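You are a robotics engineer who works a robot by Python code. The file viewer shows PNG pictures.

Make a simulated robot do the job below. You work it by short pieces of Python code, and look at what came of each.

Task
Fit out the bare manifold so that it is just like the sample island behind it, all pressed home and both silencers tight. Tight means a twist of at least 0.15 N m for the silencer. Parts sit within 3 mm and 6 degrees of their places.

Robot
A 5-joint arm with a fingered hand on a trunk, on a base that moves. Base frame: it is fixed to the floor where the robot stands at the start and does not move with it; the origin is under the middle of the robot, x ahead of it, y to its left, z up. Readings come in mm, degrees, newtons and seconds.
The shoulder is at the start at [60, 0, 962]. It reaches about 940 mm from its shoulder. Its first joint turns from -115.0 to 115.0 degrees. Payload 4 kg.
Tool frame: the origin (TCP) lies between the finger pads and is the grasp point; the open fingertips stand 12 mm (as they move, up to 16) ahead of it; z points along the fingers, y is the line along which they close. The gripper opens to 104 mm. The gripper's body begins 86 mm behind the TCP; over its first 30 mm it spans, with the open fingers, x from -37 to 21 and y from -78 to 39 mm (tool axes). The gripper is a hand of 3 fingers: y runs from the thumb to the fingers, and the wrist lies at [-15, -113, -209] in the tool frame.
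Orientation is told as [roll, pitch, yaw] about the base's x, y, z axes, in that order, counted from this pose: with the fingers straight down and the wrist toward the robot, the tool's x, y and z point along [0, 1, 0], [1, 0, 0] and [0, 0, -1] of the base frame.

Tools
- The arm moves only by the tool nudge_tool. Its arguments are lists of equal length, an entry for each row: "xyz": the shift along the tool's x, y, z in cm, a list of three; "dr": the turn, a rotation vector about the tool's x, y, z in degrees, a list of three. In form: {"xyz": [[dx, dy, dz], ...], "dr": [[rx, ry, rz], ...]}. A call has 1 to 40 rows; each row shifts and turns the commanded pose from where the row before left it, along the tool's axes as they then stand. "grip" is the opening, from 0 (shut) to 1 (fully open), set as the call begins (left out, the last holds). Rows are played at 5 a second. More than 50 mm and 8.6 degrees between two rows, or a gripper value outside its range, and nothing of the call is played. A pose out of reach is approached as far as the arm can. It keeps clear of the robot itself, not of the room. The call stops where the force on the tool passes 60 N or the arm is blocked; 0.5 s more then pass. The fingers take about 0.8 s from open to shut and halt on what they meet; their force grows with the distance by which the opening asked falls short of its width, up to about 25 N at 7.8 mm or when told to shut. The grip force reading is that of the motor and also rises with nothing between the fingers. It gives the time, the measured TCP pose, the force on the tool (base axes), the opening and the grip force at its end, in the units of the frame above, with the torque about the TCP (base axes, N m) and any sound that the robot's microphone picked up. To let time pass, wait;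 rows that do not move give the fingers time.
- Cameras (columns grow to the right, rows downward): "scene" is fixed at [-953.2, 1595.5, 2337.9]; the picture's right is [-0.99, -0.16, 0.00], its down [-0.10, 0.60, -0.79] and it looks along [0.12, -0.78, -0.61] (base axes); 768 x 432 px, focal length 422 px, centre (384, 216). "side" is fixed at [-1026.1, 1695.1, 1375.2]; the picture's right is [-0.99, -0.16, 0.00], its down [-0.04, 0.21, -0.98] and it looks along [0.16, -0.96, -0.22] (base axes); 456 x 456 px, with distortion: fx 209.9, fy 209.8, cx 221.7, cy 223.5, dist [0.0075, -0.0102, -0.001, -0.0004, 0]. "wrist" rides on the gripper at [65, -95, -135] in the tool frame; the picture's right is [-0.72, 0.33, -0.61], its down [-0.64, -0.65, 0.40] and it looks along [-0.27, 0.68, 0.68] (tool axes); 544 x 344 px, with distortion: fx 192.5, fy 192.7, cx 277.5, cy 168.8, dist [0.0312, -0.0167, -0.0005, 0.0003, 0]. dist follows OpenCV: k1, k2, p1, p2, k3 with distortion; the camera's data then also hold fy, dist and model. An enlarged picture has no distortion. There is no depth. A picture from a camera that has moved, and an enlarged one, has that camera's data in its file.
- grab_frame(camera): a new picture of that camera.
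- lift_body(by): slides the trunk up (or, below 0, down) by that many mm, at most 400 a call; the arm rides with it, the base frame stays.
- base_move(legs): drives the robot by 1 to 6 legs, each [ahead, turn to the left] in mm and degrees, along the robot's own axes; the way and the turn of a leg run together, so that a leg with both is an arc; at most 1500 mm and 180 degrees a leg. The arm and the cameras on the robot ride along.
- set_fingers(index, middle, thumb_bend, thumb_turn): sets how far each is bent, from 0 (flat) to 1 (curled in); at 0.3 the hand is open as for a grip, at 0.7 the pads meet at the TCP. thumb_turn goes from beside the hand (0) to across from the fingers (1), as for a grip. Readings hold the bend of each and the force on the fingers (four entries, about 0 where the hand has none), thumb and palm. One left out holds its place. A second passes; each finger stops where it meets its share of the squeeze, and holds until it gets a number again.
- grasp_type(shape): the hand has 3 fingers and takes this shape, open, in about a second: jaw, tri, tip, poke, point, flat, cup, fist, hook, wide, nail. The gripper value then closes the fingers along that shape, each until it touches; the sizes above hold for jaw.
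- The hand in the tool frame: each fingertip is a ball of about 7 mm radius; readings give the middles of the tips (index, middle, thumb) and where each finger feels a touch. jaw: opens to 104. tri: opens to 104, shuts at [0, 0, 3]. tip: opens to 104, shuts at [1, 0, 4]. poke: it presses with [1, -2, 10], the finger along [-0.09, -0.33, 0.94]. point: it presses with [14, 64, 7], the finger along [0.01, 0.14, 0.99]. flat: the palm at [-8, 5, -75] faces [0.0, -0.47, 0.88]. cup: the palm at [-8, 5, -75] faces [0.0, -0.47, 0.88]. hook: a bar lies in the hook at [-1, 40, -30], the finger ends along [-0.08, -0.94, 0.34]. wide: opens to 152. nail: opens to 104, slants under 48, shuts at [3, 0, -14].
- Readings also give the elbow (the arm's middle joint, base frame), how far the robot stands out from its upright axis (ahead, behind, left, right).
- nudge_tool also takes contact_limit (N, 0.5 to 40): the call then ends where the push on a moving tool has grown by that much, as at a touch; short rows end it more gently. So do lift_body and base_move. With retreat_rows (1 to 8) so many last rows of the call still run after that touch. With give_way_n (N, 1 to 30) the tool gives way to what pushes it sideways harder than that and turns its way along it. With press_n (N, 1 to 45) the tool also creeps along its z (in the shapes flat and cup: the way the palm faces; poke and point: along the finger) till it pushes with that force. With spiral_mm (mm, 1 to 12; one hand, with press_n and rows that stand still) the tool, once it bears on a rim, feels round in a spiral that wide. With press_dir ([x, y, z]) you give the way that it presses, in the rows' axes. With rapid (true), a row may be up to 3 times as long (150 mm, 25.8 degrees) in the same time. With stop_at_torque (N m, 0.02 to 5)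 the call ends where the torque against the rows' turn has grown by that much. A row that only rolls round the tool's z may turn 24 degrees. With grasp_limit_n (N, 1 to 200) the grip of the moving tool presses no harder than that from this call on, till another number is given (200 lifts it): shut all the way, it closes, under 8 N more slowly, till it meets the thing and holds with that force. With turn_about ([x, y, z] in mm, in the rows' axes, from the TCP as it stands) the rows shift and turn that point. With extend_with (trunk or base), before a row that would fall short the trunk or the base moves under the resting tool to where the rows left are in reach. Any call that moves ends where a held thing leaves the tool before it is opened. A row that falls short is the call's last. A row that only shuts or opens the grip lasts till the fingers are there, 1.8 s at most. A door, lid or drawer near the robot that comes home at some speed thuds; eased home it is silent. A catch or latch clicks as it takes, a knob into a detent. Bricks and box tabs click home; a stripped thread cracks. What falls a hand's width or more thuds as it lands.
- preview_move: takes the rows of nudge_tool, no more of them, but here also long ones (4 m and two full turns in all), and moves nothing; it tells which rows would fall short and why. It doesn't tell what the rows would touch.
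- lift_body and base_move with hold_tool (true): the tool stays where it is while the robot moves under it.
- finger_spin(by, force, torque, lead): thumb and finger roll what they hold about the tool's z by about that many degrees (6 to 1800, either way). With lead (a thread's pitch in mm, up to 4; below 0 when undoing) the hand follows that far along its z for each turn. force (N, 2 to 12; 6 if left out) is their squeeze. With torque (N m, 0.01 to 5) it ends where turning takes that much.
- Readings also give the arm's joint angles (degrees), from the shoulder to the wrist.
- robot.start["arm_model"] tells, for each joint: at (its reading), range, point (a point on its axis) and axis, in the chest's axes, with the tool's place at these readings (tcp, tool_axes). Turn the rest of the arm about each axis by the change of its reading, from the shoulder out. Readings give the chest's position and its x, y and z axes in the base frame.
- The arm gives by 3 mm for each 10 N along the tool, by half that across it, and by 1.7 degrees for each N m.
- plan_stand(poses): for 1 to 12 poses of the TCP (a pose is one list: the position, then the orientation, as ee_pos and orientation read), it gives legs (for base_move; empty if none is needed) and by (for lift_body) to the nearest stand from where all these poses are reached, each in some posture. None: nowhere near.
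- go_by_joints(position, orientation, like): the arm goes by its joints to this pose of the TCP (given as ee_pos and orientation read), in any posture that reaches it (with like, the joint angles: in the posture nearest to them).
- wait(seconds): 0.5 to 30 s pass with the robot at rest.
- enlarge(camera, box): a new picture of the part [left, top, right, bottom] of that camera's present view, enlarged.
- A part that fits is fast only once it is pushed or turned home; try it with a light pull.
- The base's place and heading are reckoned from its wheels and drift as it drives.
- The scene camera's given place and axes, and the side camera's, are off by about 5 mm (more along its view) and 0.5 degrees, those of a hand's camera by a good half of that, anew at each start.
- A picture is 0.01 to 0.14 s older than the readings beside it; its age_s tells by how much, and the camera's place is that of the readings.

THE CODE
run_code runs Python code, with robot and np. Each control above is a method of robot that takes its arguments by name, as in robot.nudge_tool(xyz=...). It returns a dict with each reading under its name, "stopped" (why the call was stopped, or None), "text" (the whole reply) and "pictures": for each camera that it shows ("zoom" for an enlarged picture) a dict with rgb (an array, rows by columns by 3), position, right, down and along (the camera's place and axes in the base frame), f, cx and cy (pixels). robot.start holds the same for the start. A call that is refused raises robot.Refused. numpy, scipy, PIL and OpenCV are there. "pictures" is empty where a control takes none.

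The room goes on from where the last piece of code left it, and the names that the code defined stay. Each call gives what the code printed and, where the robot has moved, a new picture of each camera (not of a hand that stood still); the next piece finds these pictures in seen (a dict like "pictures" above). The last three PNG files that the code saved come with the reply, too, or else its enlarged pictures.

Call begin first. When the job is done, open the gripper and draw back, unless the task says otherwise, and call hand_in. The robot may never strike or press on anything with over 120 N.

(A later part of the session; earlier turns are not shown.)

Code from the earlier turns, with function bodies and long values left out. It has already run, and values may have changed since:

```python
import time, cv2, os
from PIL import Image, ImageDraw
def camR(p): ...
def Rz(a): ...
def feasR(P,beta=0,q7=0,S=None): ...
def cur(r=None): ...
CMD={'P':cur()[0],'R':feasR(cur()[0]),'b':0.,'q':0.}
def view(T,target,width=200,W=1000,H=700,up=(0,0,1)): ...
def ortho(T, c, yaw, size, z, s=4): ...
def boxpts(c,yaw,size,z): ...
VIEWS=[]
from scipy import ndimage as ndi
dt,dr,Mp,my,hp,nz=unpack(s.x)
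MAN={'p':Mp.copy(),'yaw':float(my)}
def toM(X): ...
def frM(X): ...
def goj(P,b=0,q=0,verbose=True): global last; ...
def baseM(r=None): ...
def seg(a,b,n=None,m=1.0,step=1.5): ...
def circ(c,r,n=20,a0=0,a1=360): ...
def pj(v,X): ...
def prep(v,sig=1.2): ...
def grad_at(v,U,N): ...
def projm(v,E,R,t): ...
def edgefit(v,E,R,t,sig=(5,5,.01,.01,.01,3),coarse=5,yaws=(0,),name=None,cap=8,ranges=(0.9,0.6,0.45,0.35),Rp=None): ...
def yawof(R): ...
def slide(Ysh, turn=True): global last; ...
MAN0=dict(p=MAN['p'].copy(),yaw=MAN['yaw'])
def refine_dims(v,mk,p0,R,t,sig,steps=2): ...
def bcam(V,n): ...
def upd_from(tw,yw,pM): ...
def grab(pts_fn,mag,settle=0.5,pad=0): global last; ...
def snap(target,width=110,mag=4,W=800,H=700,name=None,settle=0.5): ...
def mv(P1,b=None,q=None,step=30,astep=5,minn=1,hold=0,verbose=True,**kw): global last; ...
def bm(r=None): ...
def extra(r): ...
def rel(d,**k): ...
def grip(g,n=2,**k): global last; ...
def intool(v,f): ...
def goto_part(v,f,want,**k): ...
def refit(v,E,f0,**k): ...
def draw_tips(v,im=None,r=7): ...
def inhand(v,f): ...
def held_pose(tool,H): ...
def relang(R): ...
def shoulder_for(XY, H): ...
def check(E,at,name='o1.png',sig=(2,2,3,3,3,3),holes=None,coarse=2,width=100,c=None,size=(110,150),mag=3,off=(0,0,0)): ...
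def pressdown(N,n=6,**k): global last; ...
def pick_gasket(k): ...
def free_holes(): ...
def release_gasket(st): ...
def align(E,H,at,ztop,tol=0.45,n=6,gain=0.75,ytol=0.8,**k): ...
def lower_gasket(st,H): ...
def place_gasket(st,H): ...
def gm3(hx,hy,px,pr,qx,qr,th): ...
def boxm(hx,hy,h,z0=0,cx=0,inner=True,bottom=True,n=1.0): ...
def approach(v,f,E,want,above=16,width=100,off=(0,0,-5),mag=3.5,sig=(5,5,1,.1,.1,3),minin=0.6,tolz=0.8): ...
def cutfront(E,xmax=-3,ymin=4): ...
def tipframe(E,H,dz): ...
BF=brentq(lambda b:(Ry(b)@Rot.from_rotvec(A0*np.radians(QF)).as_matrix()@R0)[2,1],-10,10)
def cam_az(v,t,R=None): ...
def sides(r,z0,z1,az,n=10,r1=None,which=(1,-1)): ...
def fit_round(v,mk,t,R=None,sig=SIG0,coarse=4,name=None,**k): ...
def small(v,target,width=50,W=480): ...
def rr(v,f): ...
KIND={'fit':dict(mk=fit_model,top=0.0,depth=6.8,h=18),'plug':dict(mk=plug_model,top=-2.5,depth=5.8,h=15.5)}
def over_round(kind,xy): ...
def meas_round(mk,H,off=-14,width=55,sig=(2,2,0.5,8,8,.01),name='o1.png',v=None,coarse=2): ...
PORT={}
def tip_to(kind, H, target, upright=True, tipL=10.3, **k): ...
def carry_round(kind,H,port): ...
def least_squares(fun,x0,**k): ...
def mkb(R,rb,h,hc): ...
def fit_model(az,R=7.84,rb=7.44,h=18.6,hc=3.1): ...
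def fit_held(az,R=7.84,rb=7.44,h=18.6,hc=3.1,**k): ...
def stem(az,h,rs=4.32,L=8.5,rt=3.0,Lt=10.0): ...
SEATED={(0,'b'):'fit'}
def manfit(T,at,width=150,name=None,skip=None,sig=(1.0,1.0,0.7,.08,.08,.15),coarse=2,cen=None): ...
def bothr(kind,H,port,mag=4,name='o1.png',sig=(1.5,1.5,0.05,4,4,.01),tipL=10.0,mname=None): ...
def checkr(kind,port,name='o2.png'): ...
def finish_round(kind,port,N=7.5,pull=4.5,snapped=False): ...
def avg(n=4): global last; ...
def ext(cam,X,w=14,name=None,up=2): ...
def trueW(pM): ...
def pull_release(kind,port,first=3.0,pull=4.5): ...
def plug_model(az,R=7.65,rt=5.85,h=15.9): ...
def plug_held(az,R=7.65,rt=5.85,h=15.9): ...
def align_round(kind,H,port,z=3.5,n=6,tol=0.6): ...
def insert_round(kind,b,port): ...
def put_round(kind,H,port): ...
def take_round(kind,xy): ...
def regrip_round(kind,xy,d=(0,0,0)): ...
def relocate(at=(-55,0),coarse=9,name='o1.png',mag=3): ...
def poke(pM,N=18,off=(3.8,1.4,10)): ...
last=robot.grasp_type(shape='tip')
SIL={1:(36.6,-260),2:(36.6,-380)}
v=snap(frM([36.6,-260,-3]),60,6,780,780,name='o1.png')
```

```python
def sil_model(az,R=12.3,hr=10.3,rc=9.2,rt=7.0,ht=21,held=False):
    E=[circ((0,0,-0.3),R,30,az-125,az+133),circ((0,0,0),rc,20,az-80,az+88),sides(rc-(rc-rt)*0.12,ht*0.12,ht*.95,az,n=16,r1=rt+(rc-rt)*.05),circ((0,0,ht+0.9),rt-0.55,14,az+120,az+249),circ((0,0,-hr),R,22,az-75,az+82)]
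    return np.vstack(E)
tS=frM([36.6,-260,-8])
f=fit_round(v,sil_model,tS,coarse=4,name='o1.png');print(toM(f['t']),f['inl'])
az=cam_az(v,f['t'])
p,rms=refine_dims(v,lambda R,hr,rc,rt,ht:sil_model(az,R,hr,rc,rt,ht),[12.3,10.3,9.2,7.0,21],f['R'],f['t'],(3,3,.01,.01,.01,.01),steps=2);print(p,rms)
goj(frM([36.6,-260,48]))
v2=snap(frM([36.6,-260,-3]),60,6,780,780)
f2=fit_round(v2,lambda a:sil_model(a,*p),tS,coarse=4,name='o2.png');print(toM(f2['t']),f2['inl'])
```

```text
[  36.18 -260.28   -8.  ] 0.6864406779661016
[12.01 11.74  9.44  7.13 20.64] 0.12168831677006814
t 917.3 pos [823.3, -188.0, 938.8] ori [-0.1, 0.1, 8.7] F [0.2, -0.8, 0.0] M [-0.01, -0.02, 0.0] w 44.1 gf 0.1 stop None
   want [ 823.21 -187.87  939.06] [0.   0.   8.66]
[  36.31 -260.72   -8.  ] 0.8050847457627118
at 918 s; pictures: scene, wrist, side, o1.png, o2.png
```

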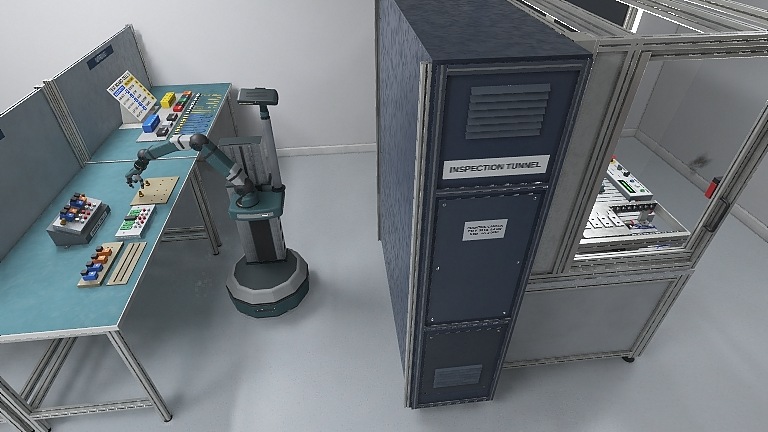

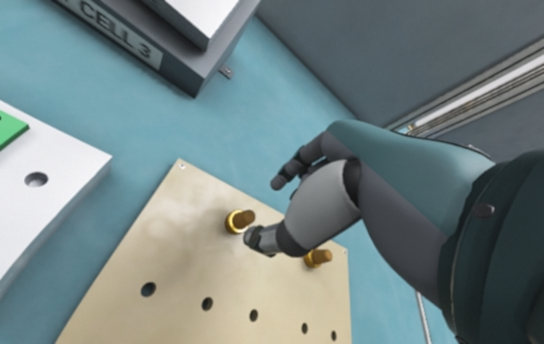

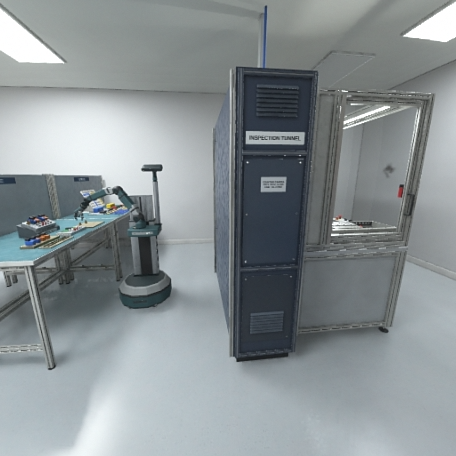

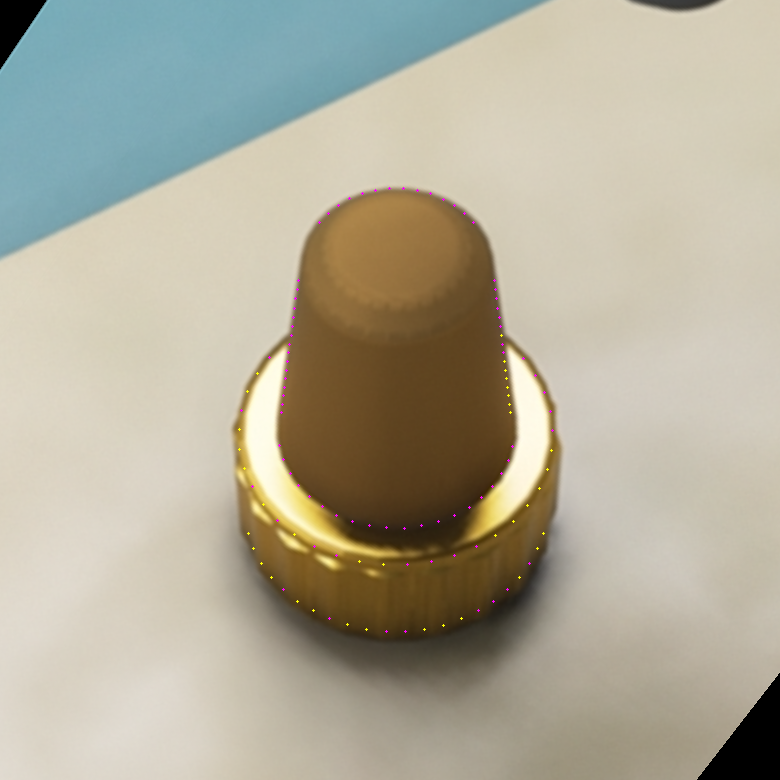

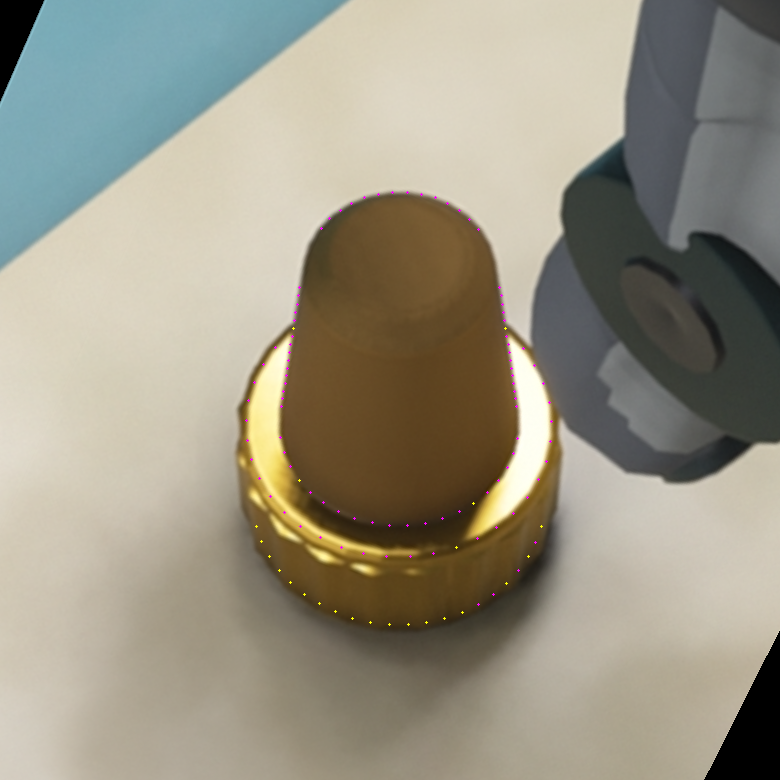

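```python
def sil_model(az,R=12.0,Rb=12.55,hr=11.0,rc=9.42,rt=7.13,ht=20.6):
    return np.vstack([circ((0,0,-0.3),R,30,az-125,az+133),circ((0,0,0),rc,20,az-80,az+88),sides(rc-(rc-rt)*0.12,ht*0.12,ht*.95,az,n=16,r1=rt+(rc-rt)*.05),circ((0,0,ht+0.9),rt-0.55,14,az+120,az+249),circ((0,0,-hr),Rb,22,az-75,az+82)])
GS=np.array([0.7,-0.8,1.0])
def over_sil(xy,ztop=-7.4):
    t=frM([xy[0],xy[1],ztop])
    v=snap(t+[0,0,5],60,6,600,600);f=fit_round(v,sil_model,t,coarse=5);print('%.2f'%f['inl'],toM(f['t']));assert f['inl']>0.55
    goto_part(v,f,GS+[0,0,12],step=6,verbose=False,grip=0.38)
    v=snap(t+[0,0,5],60,6,600,600);f=fit_round(v,sil_model,f['t'],coarse=2.5);print('%.2f'%f['inl'],intool(v,f)[0]);assert f['inl']>0.5
    r=goto_part(v,f,GS+[0,0,3],step=3,contact_limit=3,verbose=False);assert not r['stopped']
    r=rel([0,0,-8],step=0.6,contact_limit=2)
    rel([0,0,1.2],hold=1,verbose=False)
    for i in range(4):
        v=snap(t+[0,0,5],66,6,660,660);f=fit_round(v,sil_model,f['t'],coarse=2.5,name=True);e=intool(v,f)[0]-GS;print('%.2f'%f['inl'],e,toM(last['ee_pos']),last['finger forces'])
        if (abs(e[0])<0.6 and abs(e[1])<1.0) or i==3: break
        goto_part(v,f,GS+[0.2*e[0],0.2*e[1],e[2]],verbose=False)
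    Image.fromarray(draw_tips(v,v['ov'].copy())).save('o1.png')
    return v,f
v,f=over_sil(SIL[1]);print(last['fingertips'])
```

```text
0.86 [  35.92 -260.3    -7.4 ]
0.71 [ 0.62 -0.7  12.99]
t 924.3 M [  36.2 -259.6   -7.4] ori [ -0.1   0.1 -11. ] F [0.4 0.5 0.8] w 41.0 gf 0.1 ff [0.1, 0.0, 0.0, 0.0, 0.9, 0.1] STOP stopped in row 10: the force on the tool changed by as much as was asked; the commanded pose now lies on the row's line, as far al {'touch': [None, None, [4.8, -30.5, 12.0]], 'stopped in row 10': "the force on the tool changed by as much as was asked; the commanded pose now lies on the row's line, as far along as the tool got"}
0.73 [-0.39  0.39  0.03] [  35.57 -261.04   -6.66] [0.1, 0.0, 0.0, 0.0, 0.0, 0.0]
[[0.0, 27.3, 4.8], [-8.8, -4.7, -46.4], [-0.4, -27.6, 2.6]]
at 925 s; pictures: scene, wrist, side, o1.png
```

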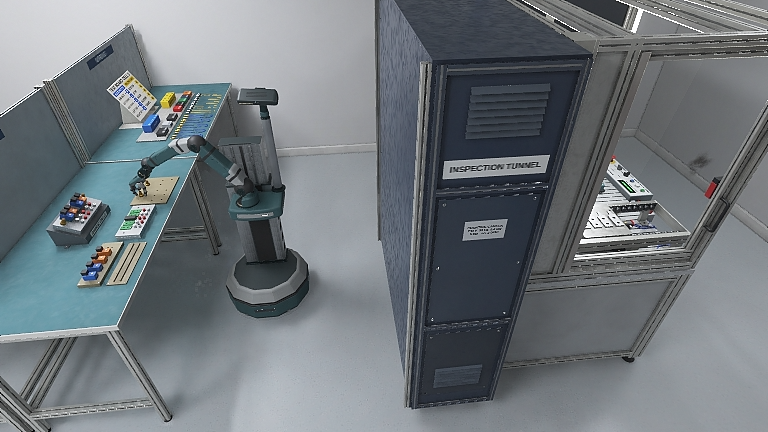

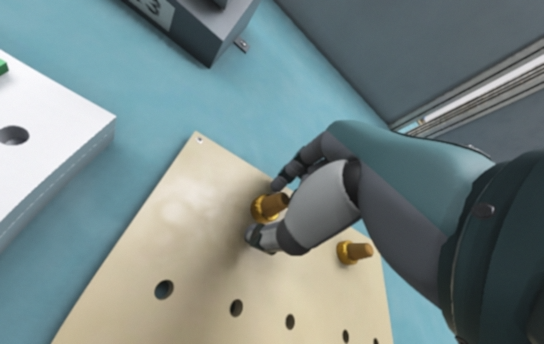

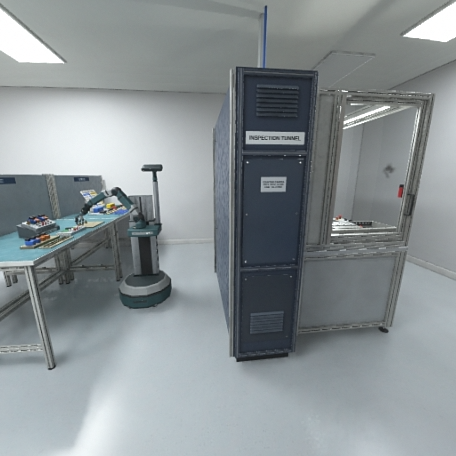

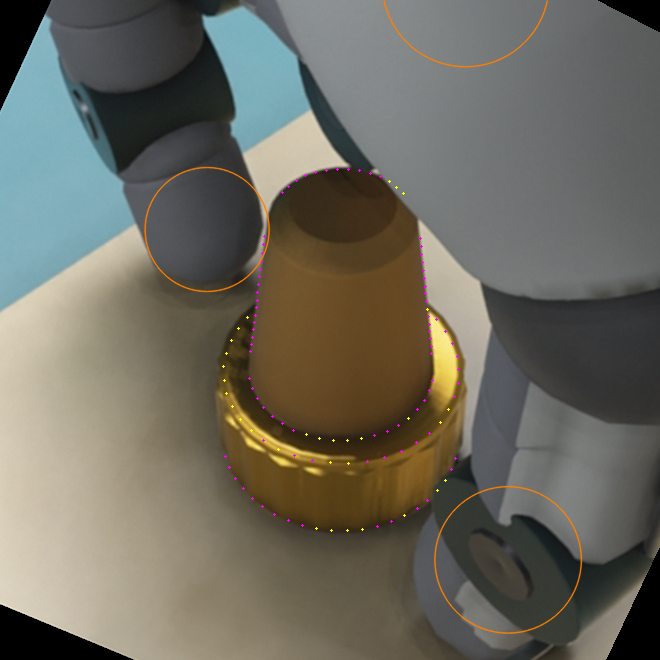

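```python
H=inhand(v,f)
grip(0.0,n=12,grasp_limit_n=8)
r=rel([0,0,8],step=1,contact_limit=6);assert not r['stopped']
r=rel([0,0,25],step=4)
def sil_held(az,R=12.0,Rb=12.55,hr=11.0,rc=9.42,rt=7.13,ht=20.6):
    return np.vstack([circ((0,0,-0.3),R,18,az-125,az+10),circ((0,0,0),rc,12,az-80,az+20),sides(rc-(rc-rt)*0.12,ht*0.12,ht*.95,az,n=20,r1=rt+(rc-rt)*.05,which=(-1,)),sides(rc-(rc-rt)*0.5,ht*0.5,ht*.9,az,n=8,r1=rt+(rc-rt)*.1,which=(1,)),circ((0,0,ht+0.9),rt-0.55,12,az+170,az+249),circ((0,0,-hr),Rb,16,az-75,az+20)])
v,f,H=meas_round(sil_held,H,off=0,width=70,sig=(2.5,2.5,0.05,6,6,.01),coarse=3)
_=ext('side',trueW([36,-260,25]),9,'o2.png',2)
```

```text
t 928.7 M [  35.4 -261.1   -6.8] ori [ -0.1   0.1 -11. ] F [-0.7 -0.  -0.1] w 21.9 gf 8.0 ff [6.2, 0.0, 0.1, 0.0, 7.2, 0.1]  {'touch': [[0.6, 12.1, 2.2], None, [0.3, -11.8, 2.5]]}
t 930.6 M [  36.3 -261.4    1.3] ori [ -0.1   0.  -11. ] F [ 0.1 -0.4 -0.4] w 21.8 gf 8.0 ff [6.7, 0.0, 0.1, 0.1, 6.7, 0.0]  {'touch': [[0.3, 13.6, 2.7], None, [-0.1, -12.4, 3.7]]}
t 932.3 M [  35.6 -261.6   27.6] ori [ -0.1   0.  -11. ] F [ 0.4 -0.3  0.1] w 22.7 gf 8.3 ff [7.1, 0.1, 0.0, 0.1, 7.1, 0.0]  {'touch': [[-0.3, 13.2, 2.7], None, [1.0, -10.7, 3.1]]}
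held t [0.63 1.24 1.02] axis [ 1.27 -1.36] inl 0.79 rms 0.09 sd [0.14 0.07 0.05 0.42 0.64 0.01]
at 933 s; pictures: scene, wrist, side, o1.png, o2.png
```

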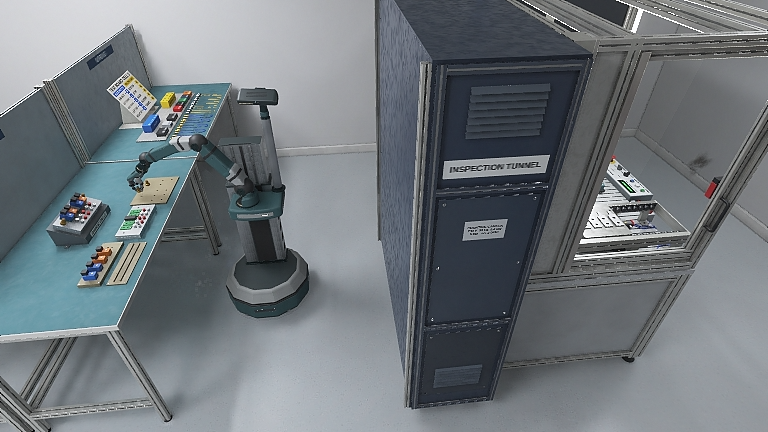

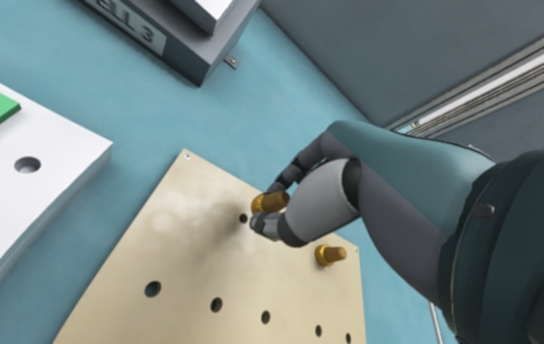

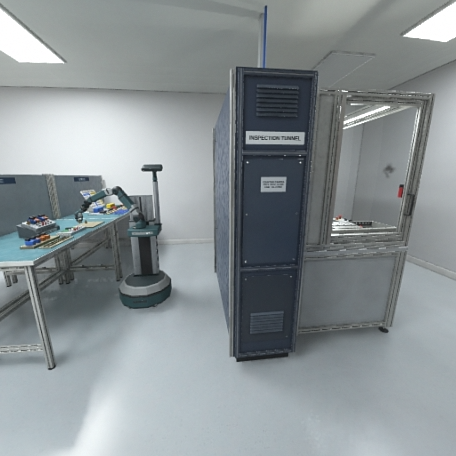

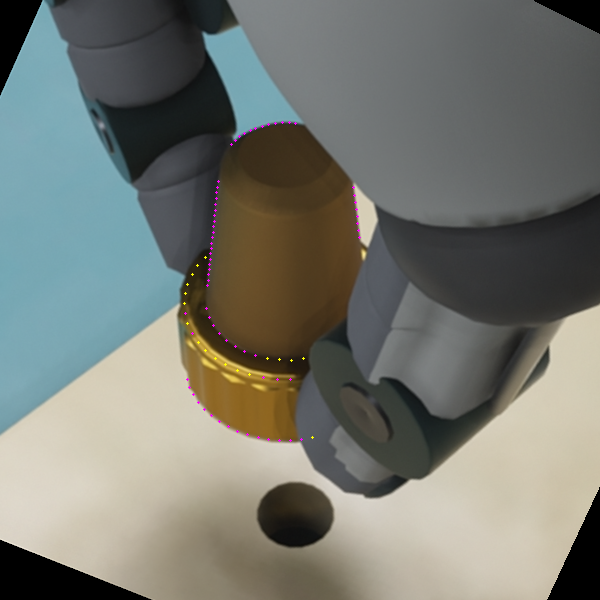

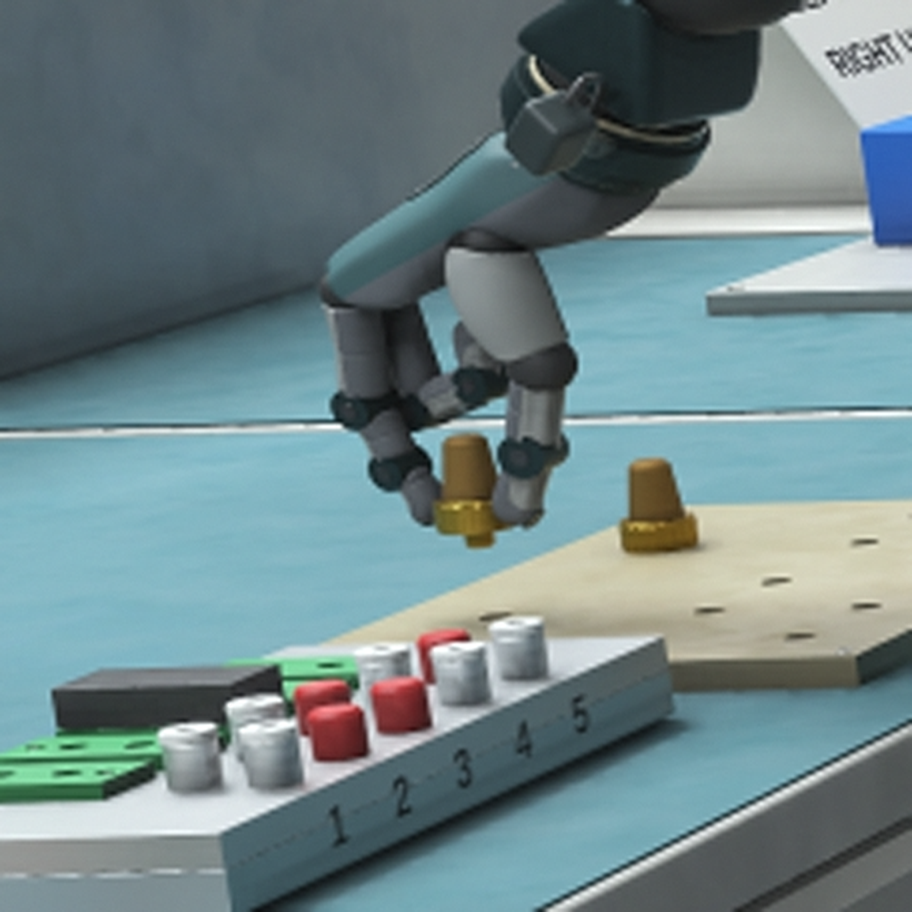

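```python
def man_edges(v,skip_sil=None,valves=()):
    E=[]
    for port,(xy,i) in PORT.items():
        a=cam_az(v,frM([xy[0],xy[1],0]));K=KIND[SEATED[port]]
        e=K['mk'](a)[:60 if SEATED[port]=='fit' else 24].copy();e[:,:3]+=[xy[0],xy[1],K['h']];E.append(e[::2] if SEATED[port]=='plug' else e)
    for sy in (1,-1):
        if sy!=skip_sil and sy not in SILDONE: E.append(circ((0,sy*112.6,0),5.1,30))
    E+=[seg((MX0,-MY,0),(MX0,MY,0),step=4),seg((MX1,-MY,0),(MX1,MY,0),step=4),seg((MX0,MY,0),(MX1,MY,0),step=3),seg((MX0,-MY,0),(MX1,-MY,0),step=3)]
    return np.vstack(E)
SILDONE=set()
# outline from the calibration views
def outl(x0,x1,y): return np.vstack([seg((x0,-y,0),(x0,y,0),n=60),seg((x1,-y,0),(x1,y,0),n=60),seg((x0,y,0),(x1,y,0),n=30),seg((x0,-y,0),(x1,-y,0),n=30)])
for k in (6,7,1):
    T=bcam(VIEWS[k],nz[k]);im,fn=ortho(T,trueW([-25,0,0]),MAN0['yaw'],(150,290),MAN0['p'][2],4);g=im.astype(float).mean(2)
    def e(pr,lo,hi): d=np.abs(ndi.gaussian_filter1d(pr,1.2,order=1))[lo:hi];j=d.argmax();return lo+j+.5+0.5*(d[j-1]-d[j+1])/(d[j-1]-2*d[j]+d[j+1])
    c=g[:,450:700].mean(1);r_=g[100:250].mean(0)
    print(-25+(300-e(c,30,80))/4,-25+(300-e(c,520,570))/4,(580-e(r_,20,65))/4,(580-e(r_,1095,1140))/4)
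```

```text
36.71161083603795 -86.60876347778125 134.45952900676912 -134.59786580246316
36.63359950915996 -86.5387892462393 134.55074577157987 -134.53680885184826
36.59976380520913 -86.34898213266638 134.3863559712962 -133.11438633667342
at 933 s; pictures: none, as the robot has not moved
```

```python
MX0,MX1,MY=-86.55,36.65,134.5
def manfit2(T,at,cen,width=170,name=None,sig=(1.5,1.5,0.7,.08,.08,.3),coarse=3,skip_sil=None,extraE=None,cut=None):
    v=view(T,frM(cen),width,1100,850);E=man_edges(v,skip_sil)
    if extraE is not None: E=np.vstack([E,extraE])
    v['_R']=camR(v);U=pj(v,frM(E[:,:3]));E=E[(U[:,0]>8)&(U[:,0]<1092)&(U[:,1]>8)&(U[:,1]<842)]
    a3=np.array([at[0],at[1],0.]);E=E.copy();E[:,:3]-=a3
    f=edgefit(v,E,Rz(MAN['yaw']),frM(a3),sig=sig,coarse=coarse,name=name,cap=5)
    return dict(R=f['R'],t=f['t']-f['R']@a3,x=f['x'],n=int(f['ok'].sum()),rms=f['rms'],sd=f['sd'])
def boths(H,sy,name='o1.png',mname='o2.png',coarse=3,msig=(1.5,1.5,0.7,.08,.08,.3),model=None,sig=(1.5,1.5,0.05,4,4,.01)):
    at=(0,sy*112.6);tp=held_pose(cur(),H)[1];cen=(-30,sy*95,5)
    T,tool=grab(lambda cam:boxpts(frM(cen),MAN['yaw'],(125,100),MAN['p'][2]+5)+boxpts(tp,MAN['yaw'],(30,30),tp[2]+15),3.5)
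    m=manfit2(T,at,cen,name=mname,coarse=coarse,sig=msig)
    R,t=held_pose(tool,H)
    v=view(T,t+[0,0,0],75,660,660);v.update(T=T,tool=tool,r=last,cmd=dict(CMD))
    f=fit_round(v,model or sil_held,t,R,sig=sig,coarse=2,name=True)
    tip=m['R'].T@(f['t']+f['R']@[0,0,-17]-m['t']);ax=m['R'].T@f['R'][:,2]
    for u in pj(v,circ((at[0],at[1],0),5.1,24)[:,:3]@m['R'].T+m['t']): cv2.circle(v['ov'],(int(u[0]),int(u[1])),1,(0,255,0),-1)
    if name: Image.fromarray(v['ov']).save(name)
    H2=inhand(v,f);err=tip-[at[0],at[1],0]
    print('tip err',err,'axis',ax[:2]*57.3,'| inl %.2f'%f['inl'],'H',H2['t'],'| man n',m['n'],'x',m['x'],'sd',m['sd'][:3])
    return dict(v=v,f=f,m=m,err=err,ax=ax,H=H2)
KIND['sil']=dict(h=11.0)
BF0=BF
def sil_to(H,target,**k):
    tl=H['t']+H['R']@[0,0,-17];P=np.array(target,float)
    for i in range(3): P=np.array(target)-feasR(P,0,0)@tl
    return mv(P,b=0,q=0,**k)
rel([0,0,22],verbose=False)
sil_to(H,frM([0,-112.6,30]));sil_to(H,frM([0,-112.6,8]),step=8)
b=boths(H,-1);H=b['H']
```

```text
t 935.2 M [  -1.4 -113.8   47.5] ori [0. 0. 2.] F [ 0.5  0.4 -0.2] w 21.2 gf 8.1 ff [6.9, 0.1, 0.0, 0.0, 6.9, 0.0]  {'touch': [[0.0, 13.8, 3.2], None, [0.1, -10.5, 3.5]]}
t 936.2 M [  -0.4 -113.5   26. ] ori [0. 0. 2.] F [-0.  -0.6 -0.3] w 21.2 gf 7.9 ff [6.9, 0.0, 0.0, 0.0, 6.9, 0.1]  {'touch': [[0.2, 12.9, 4.7], None, [0.0, -11.2, 3.4]]}
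tip err [ 1.82 -0.28  8.26] axis [-1.97  0.13] | inl 0.83 H [0.43 1.47 1.02] | man n 178 x [-0.1  -0.36 -0.42 -0.01  0.05 -0.07] sd [0.05 0.07 0.08]
at 937 s; pictures: scene, wrist, side, o2.png, o1.png
```

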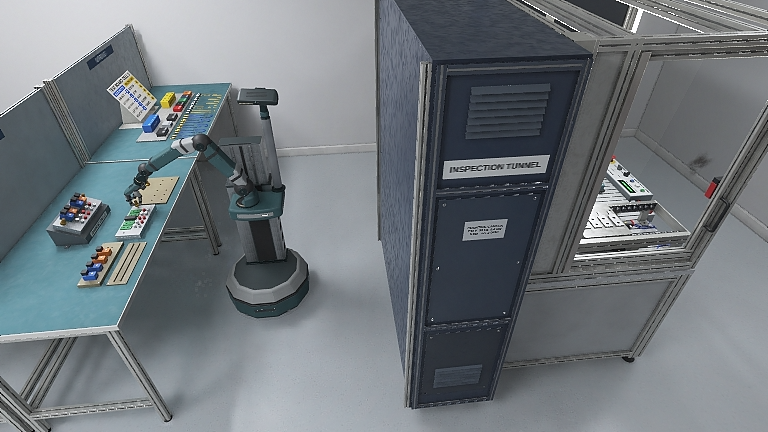

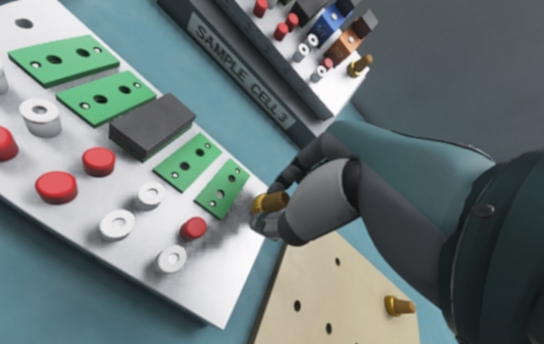

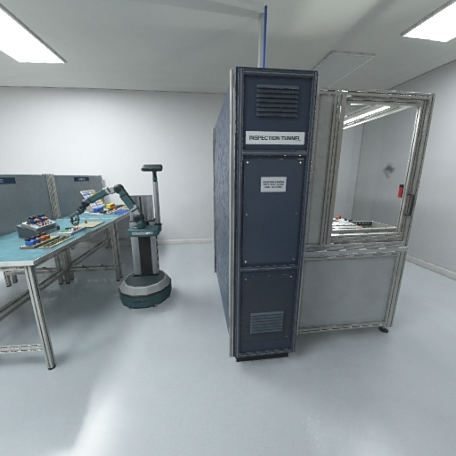

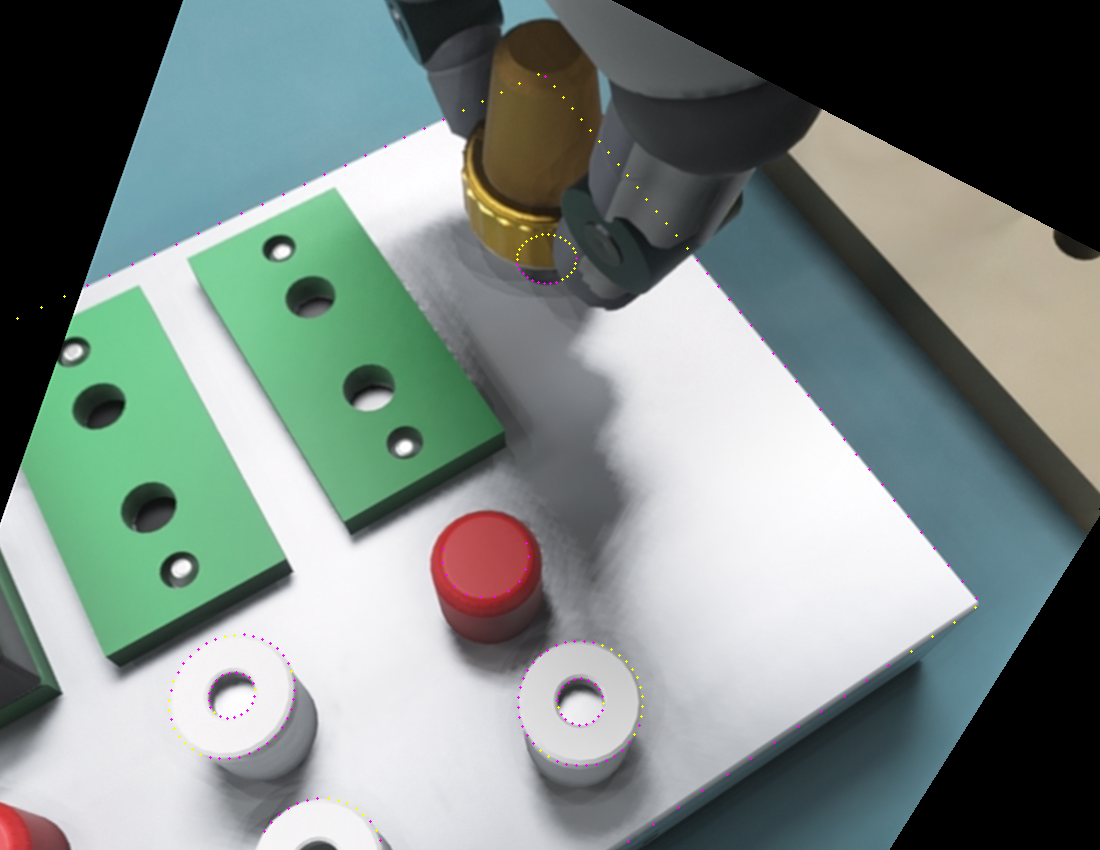

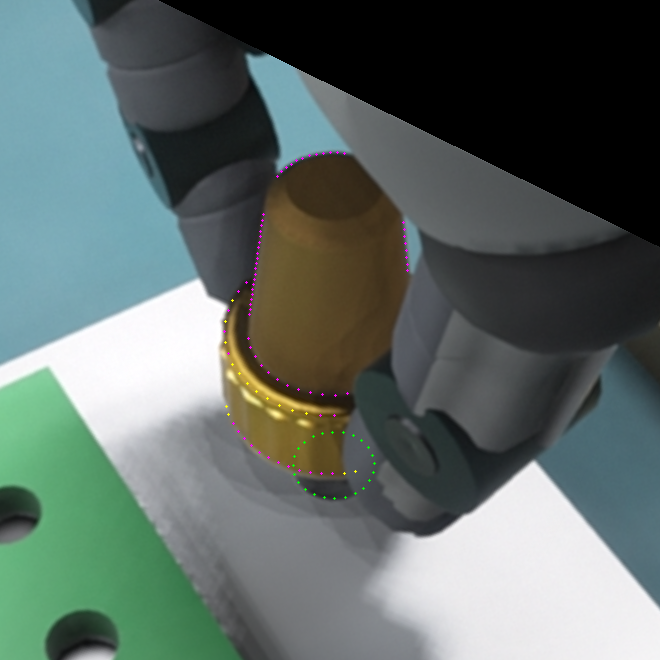

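```python
def align_sil(H,sy,z=3.0,n=5):
    for i in range(n):
        b=boths(H,sy);H=b['H'];e=b['err']-[0,0,z]
        assert b['f']['inl']>0.5 and b['m']['n']>60
        if np.hypot(e[0],e[1])<0.55 and abs(e[2])<1.8: break
        if i<n-1: rel(-e*0.9,verbose=False,hold=1)
    return b
rel(-(b['err']-[0.2,0,3.5]),verbose=False,hold=1)
b=align_sil(H,-1);H=b['H'];z0=last['ee_pos'][2]
r=rel([0,0,-11],step=0.6,contact_limit=3);print('went',z0-r['ee_pos'][2])
b=boths(H,-1);H=b['H']
```

```text
tip err [ 0.45 -0.16  4.67] axis [-2.06  0.1 ] | inl 0.83 H [0.41 1.47 1.02] | man n 176 x [ 0.26  0.18 -0.25 -0.    0.02 -0.07] sd [0.05 0.07 0.08]
t 939.9 M [  -2.2 -112.9   17.8] ori [0. 0. 2.] F [ 1.3 -0.  -1. ] w 23.0 gf 7.5 ff [8.0, 0.1, 0.1, 0.0, 5.9, 0.0] STOP stopped in row 8: the force on the tool changed by as much as was asked; the commanded pose now lies on the row's line, as far alo {'touch': [[-0.7, 14.2, 4.4], None, [-0.2, -9.9, 2.5]], 'stopped in row 8': "the force on the tool changed by as much as was asked; the commanded pose now lies on the row's line, as far along as the tool got"}
went 4.399999999999977
tip err [ 1.04 -0.13 -0.42] axis [-1.1  -0.11] | inl 0.86 H [0.22 2.61 1.02] | man n 177 x [-0.37  0.02 -0.3  -0.02  0.05 -0.12] sd [0.05 0.07 0.08]
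at 940 s; pictures: scene, wrist, side, o2.png, o1.png
```

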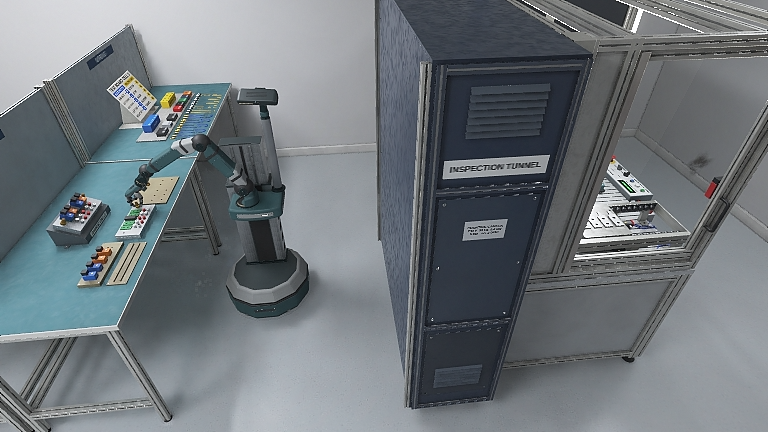

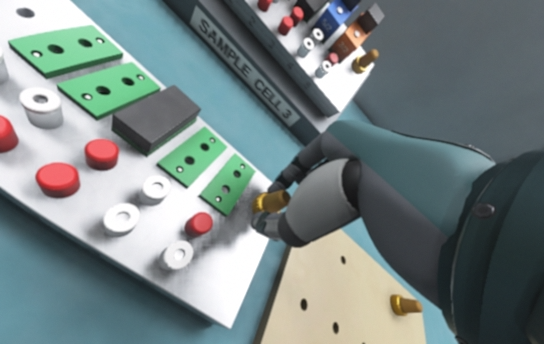

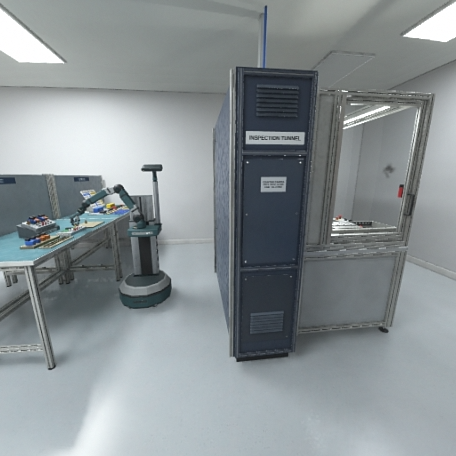

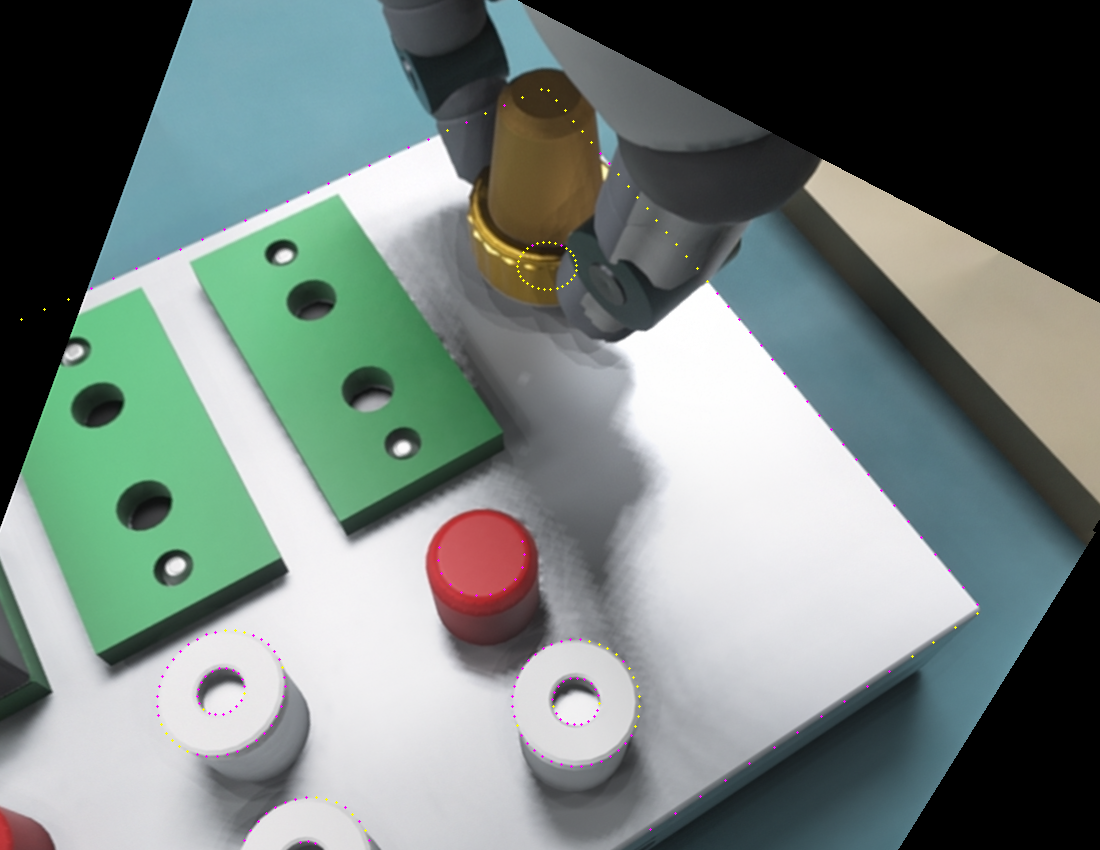

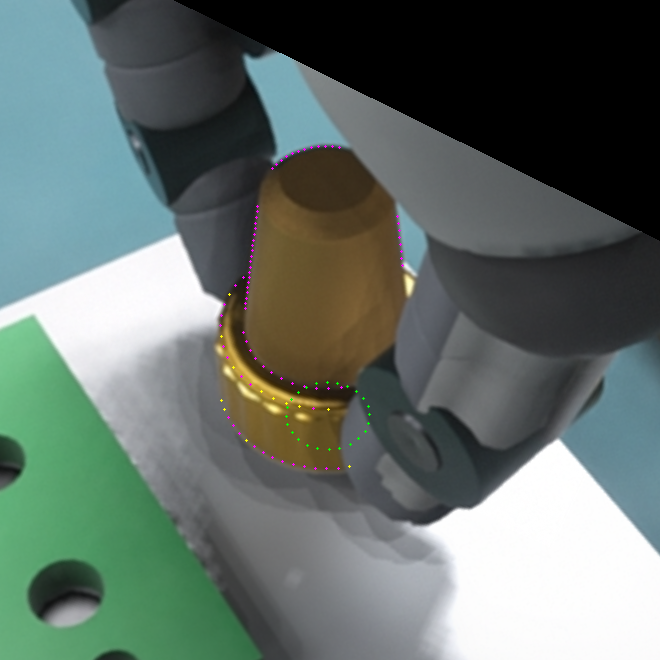

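```python
rel([1.5,0,0],hold=2);avg(2)
pressdown(2,n=5);avg(2)
def spin(by,**k):
    global last
    last=robot.finger_spin(by=by,**k);bm();print('   ',last['text'].split('\n')[-1][:300] if not last['stopped'] else last['stopped'])
    return last
r=spin(360,lead=1.5,force=6,torque=0.1);print(r['text'])
```

```text
t 941.0 M [  -0.6 -113.6   18.5] ori [0.  0.1 2. ] F [-0.3  1.8 -1.9] w 23.0 gf 8.5 ff [6.1, 0.1, 0.1, 0.0, 7.6, 0.0]  {'touch': [[-1.2, 14.3, 4.0], None, [-0.2, -11.2, 2.0]]}
F [-1.58  0.78 -2.43] M [0.01, 0.012, 0.03] ff [5.95 0.   0.1  0.05 7.7  0.  ] touch [[0.2, 12.8, 3.0], [nan, nan, nan], [0.2, -11.0, 2.9]] pos [  -0.44 -113.64   18.54]
t 943.2 M [  -1.1 -114.4   17.1] ori [ 0.  -0.1  2. ] F [-1.1  0.7  1.2] w 23.0 gf 7.7 ff [7.2, 0.0, 0.0, 0.1, 7.9, 0.0]  {'touch': [[0.4, 13.0, 2.7], None, [0.7, -11.9, 2.7]]}
F [-0.44  0.77  2.47] M [0.012, -0.01, 0.02] ff [7.3  0.05 0.05 0.   7.8  0.05] touch [[-0.4, 13.1, 3.5], [nan, nan, nan], [0.6, -11.2, 3.2]] pos [  -1.12 -114.35   17.14]
t 964.8 M [  -1.7 -113.4   12.9] ori [0. 0. 2.] F [ 0.8 -0.7  0.1] w 25.2 gf 0.1 ff [0.1, 0.1, 0.0, 0.0, 0.1, 0.0]  {'fingers rolled': 363.0, 'strokes': 10}
    strokes: 10
clock: 964.8
ee_pos: [737.8, -62.7, 904.0]
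orientation: [0.0, 0.0, 21.7]
ft_force: [1.0, -0.4, 0.1]
moment: [-0.03, 0.0, 0.02]
gripper_width: 25.2
grip_force: 0.1
shape: tip
bend: [0.6, 0.95, 0.65, 1.0]
finger forces: [0.1, 0.1, 0.0, 0.0, 0.1, 0.0]
fingertips: [[8.4, 20.4, 4.1], [-8.8, -2.3, -51.8], [-8.3, -19.3, 3.6]]
joint angles: [88.3, 22.6, 0.0, 97.8, 0.0, 22.6, 0.0]
elbow: [338.4, -241.5, 1258.8]
trunk travel left (down, up): [-475.0, 515.0]
robot x, y, heading: [207.1, -355.4, 109.8]
stands out: [286.0, 286.0, 326.0, 650.0]
chest position: [204.3, -356.7, 962.9]
chest axes: [[-0.3414, 0.9399, 0.0], [-0.9399, -0.3414, 0.0001], [0.0001, 0.0, 1.0]]
fingers rolled: 363.0
strokes: 10
at 965 s; pictures: scene, wrist, side
```

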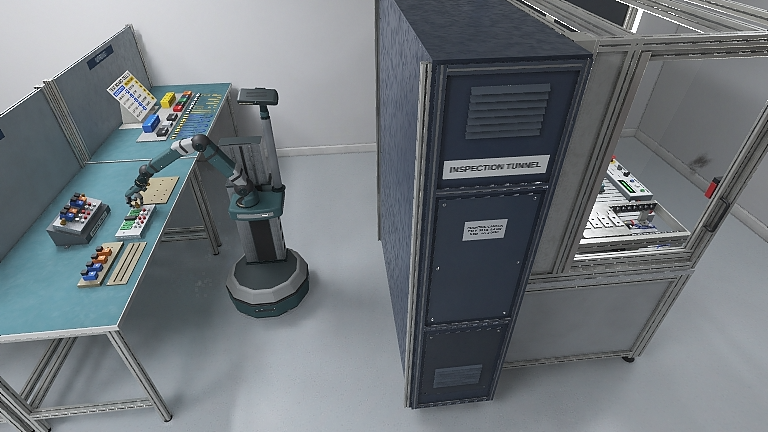

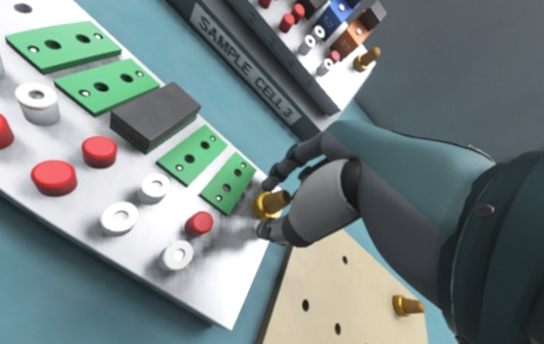

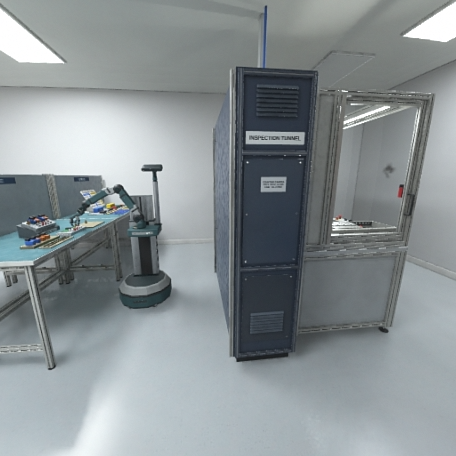

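```python
def sil_height(sy,guess,name='o1.png'):
    at=(0,sy*112.6);cen=(-30,sy*95,5)
    T,tool=grab(lambda cam:boxpts(frM(cen),MAN['yaw'],(125,100),MAN['p'][2]+5)+boxpts(frM([0,at[1],30]),MAN['yaw'],(30,30),MAN['p'][2]+35),3.5)
    m=manfit2(T,at,cen,skip_sil=sy)
    t=m['R']@[0,at[1],11+guess]+m['t'];v=view(T,t,75,660,660);v.update(T=T,tool=tool,r=last,cmd=dict(CMD));prep(v)
    E=sil_model(cam_az(v,t));best=None
    for dz in np.arange(-7,7,0.2):
        U,N=projm(v,E,m['R'],t+[0,0,dz]);sc=np.minimum(grad_at(v,U[:,None],N),3).sum()
        if best is None or sc>best[0]: best=(sc,dz)
    f=edgefit(v,E,m['R'],t+[0,0,best[1]],sig=(.15,.15,2,.5,.5,.01),coarse=0,name=name,cap=3)
    pm=m['R'].T@(f['t']-m['t']);print('gap %.2f'%(pm[2]-11),'xy',pm[:2]-at,'inl %.2f'%f['inl'],'in tool',intool(v,f)[0],'man n',m['n']);return pm[2]-11
g1=sil_height(-1,3)
```

```text
gap 4.30 xy [0.1  0.02] inl 0.75 in tool [ 1.12  1.2  -0.92] man n 164
at 965 s; pictures: scene, wrist, side, o1.png
```

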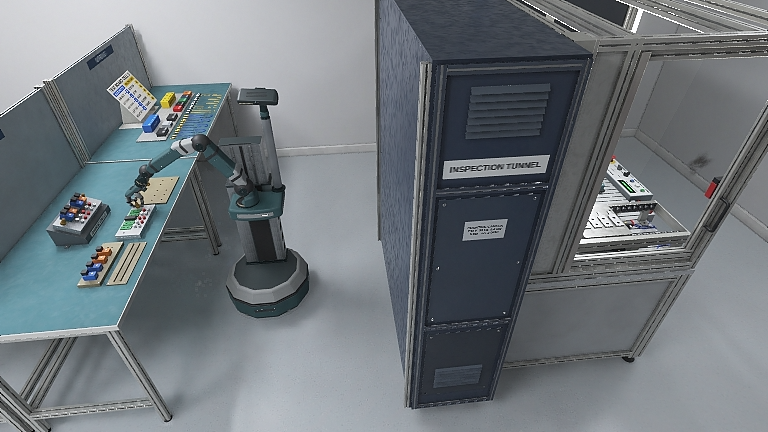

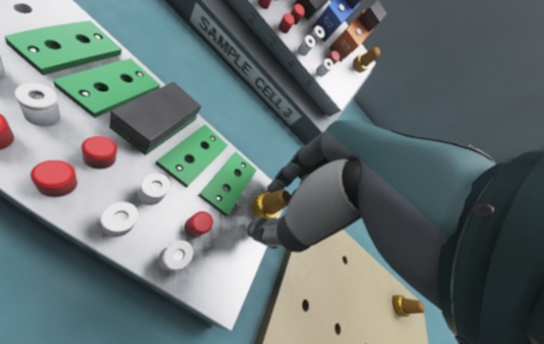

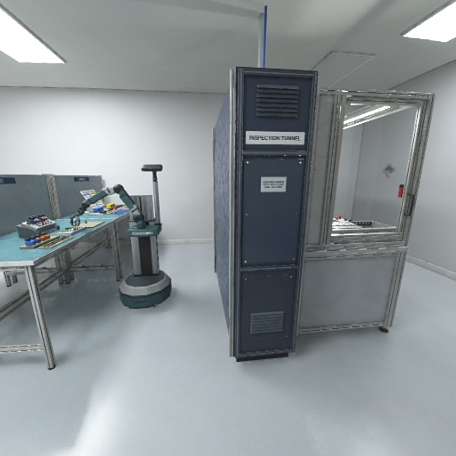

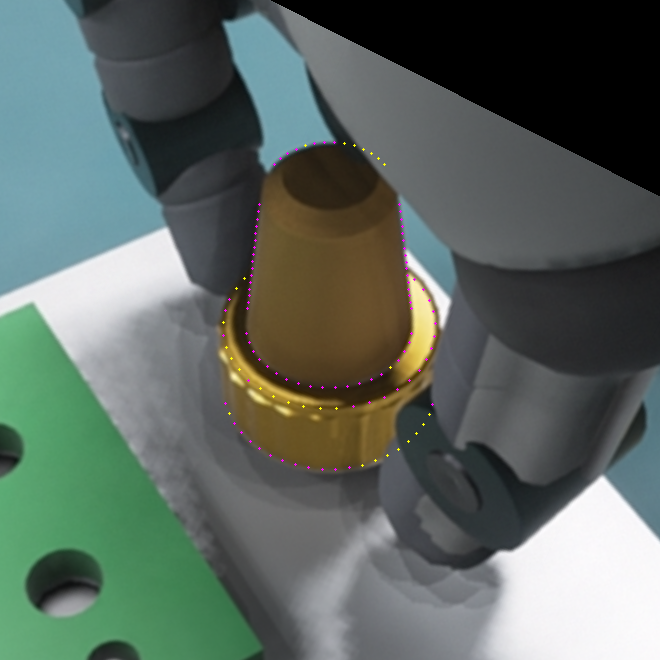

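```python
r=spin(360,lead=0.8,force=6,torque=0.1)
g2=sil_height(-1,2.5)
```

```text
t 987.9 M [  -1.9 -115.3   13.3] ori [0. 0. 2.] F [ 0.7 -0.3  0.2] w 24.2 gf 0.0 ff [0.0, 0.0, 0.1, 0.0, 0.1, 0.0]  {'fingers rolled': 361.0, 'strokes': 10}
    strokes: 10
gap 2.32 xy [0.1  0.02] inl 0.82 in tool [1.29 1.2  0.4 ] man n 175
at 988 s; pictures: scene, wrist, side, o1.png
```

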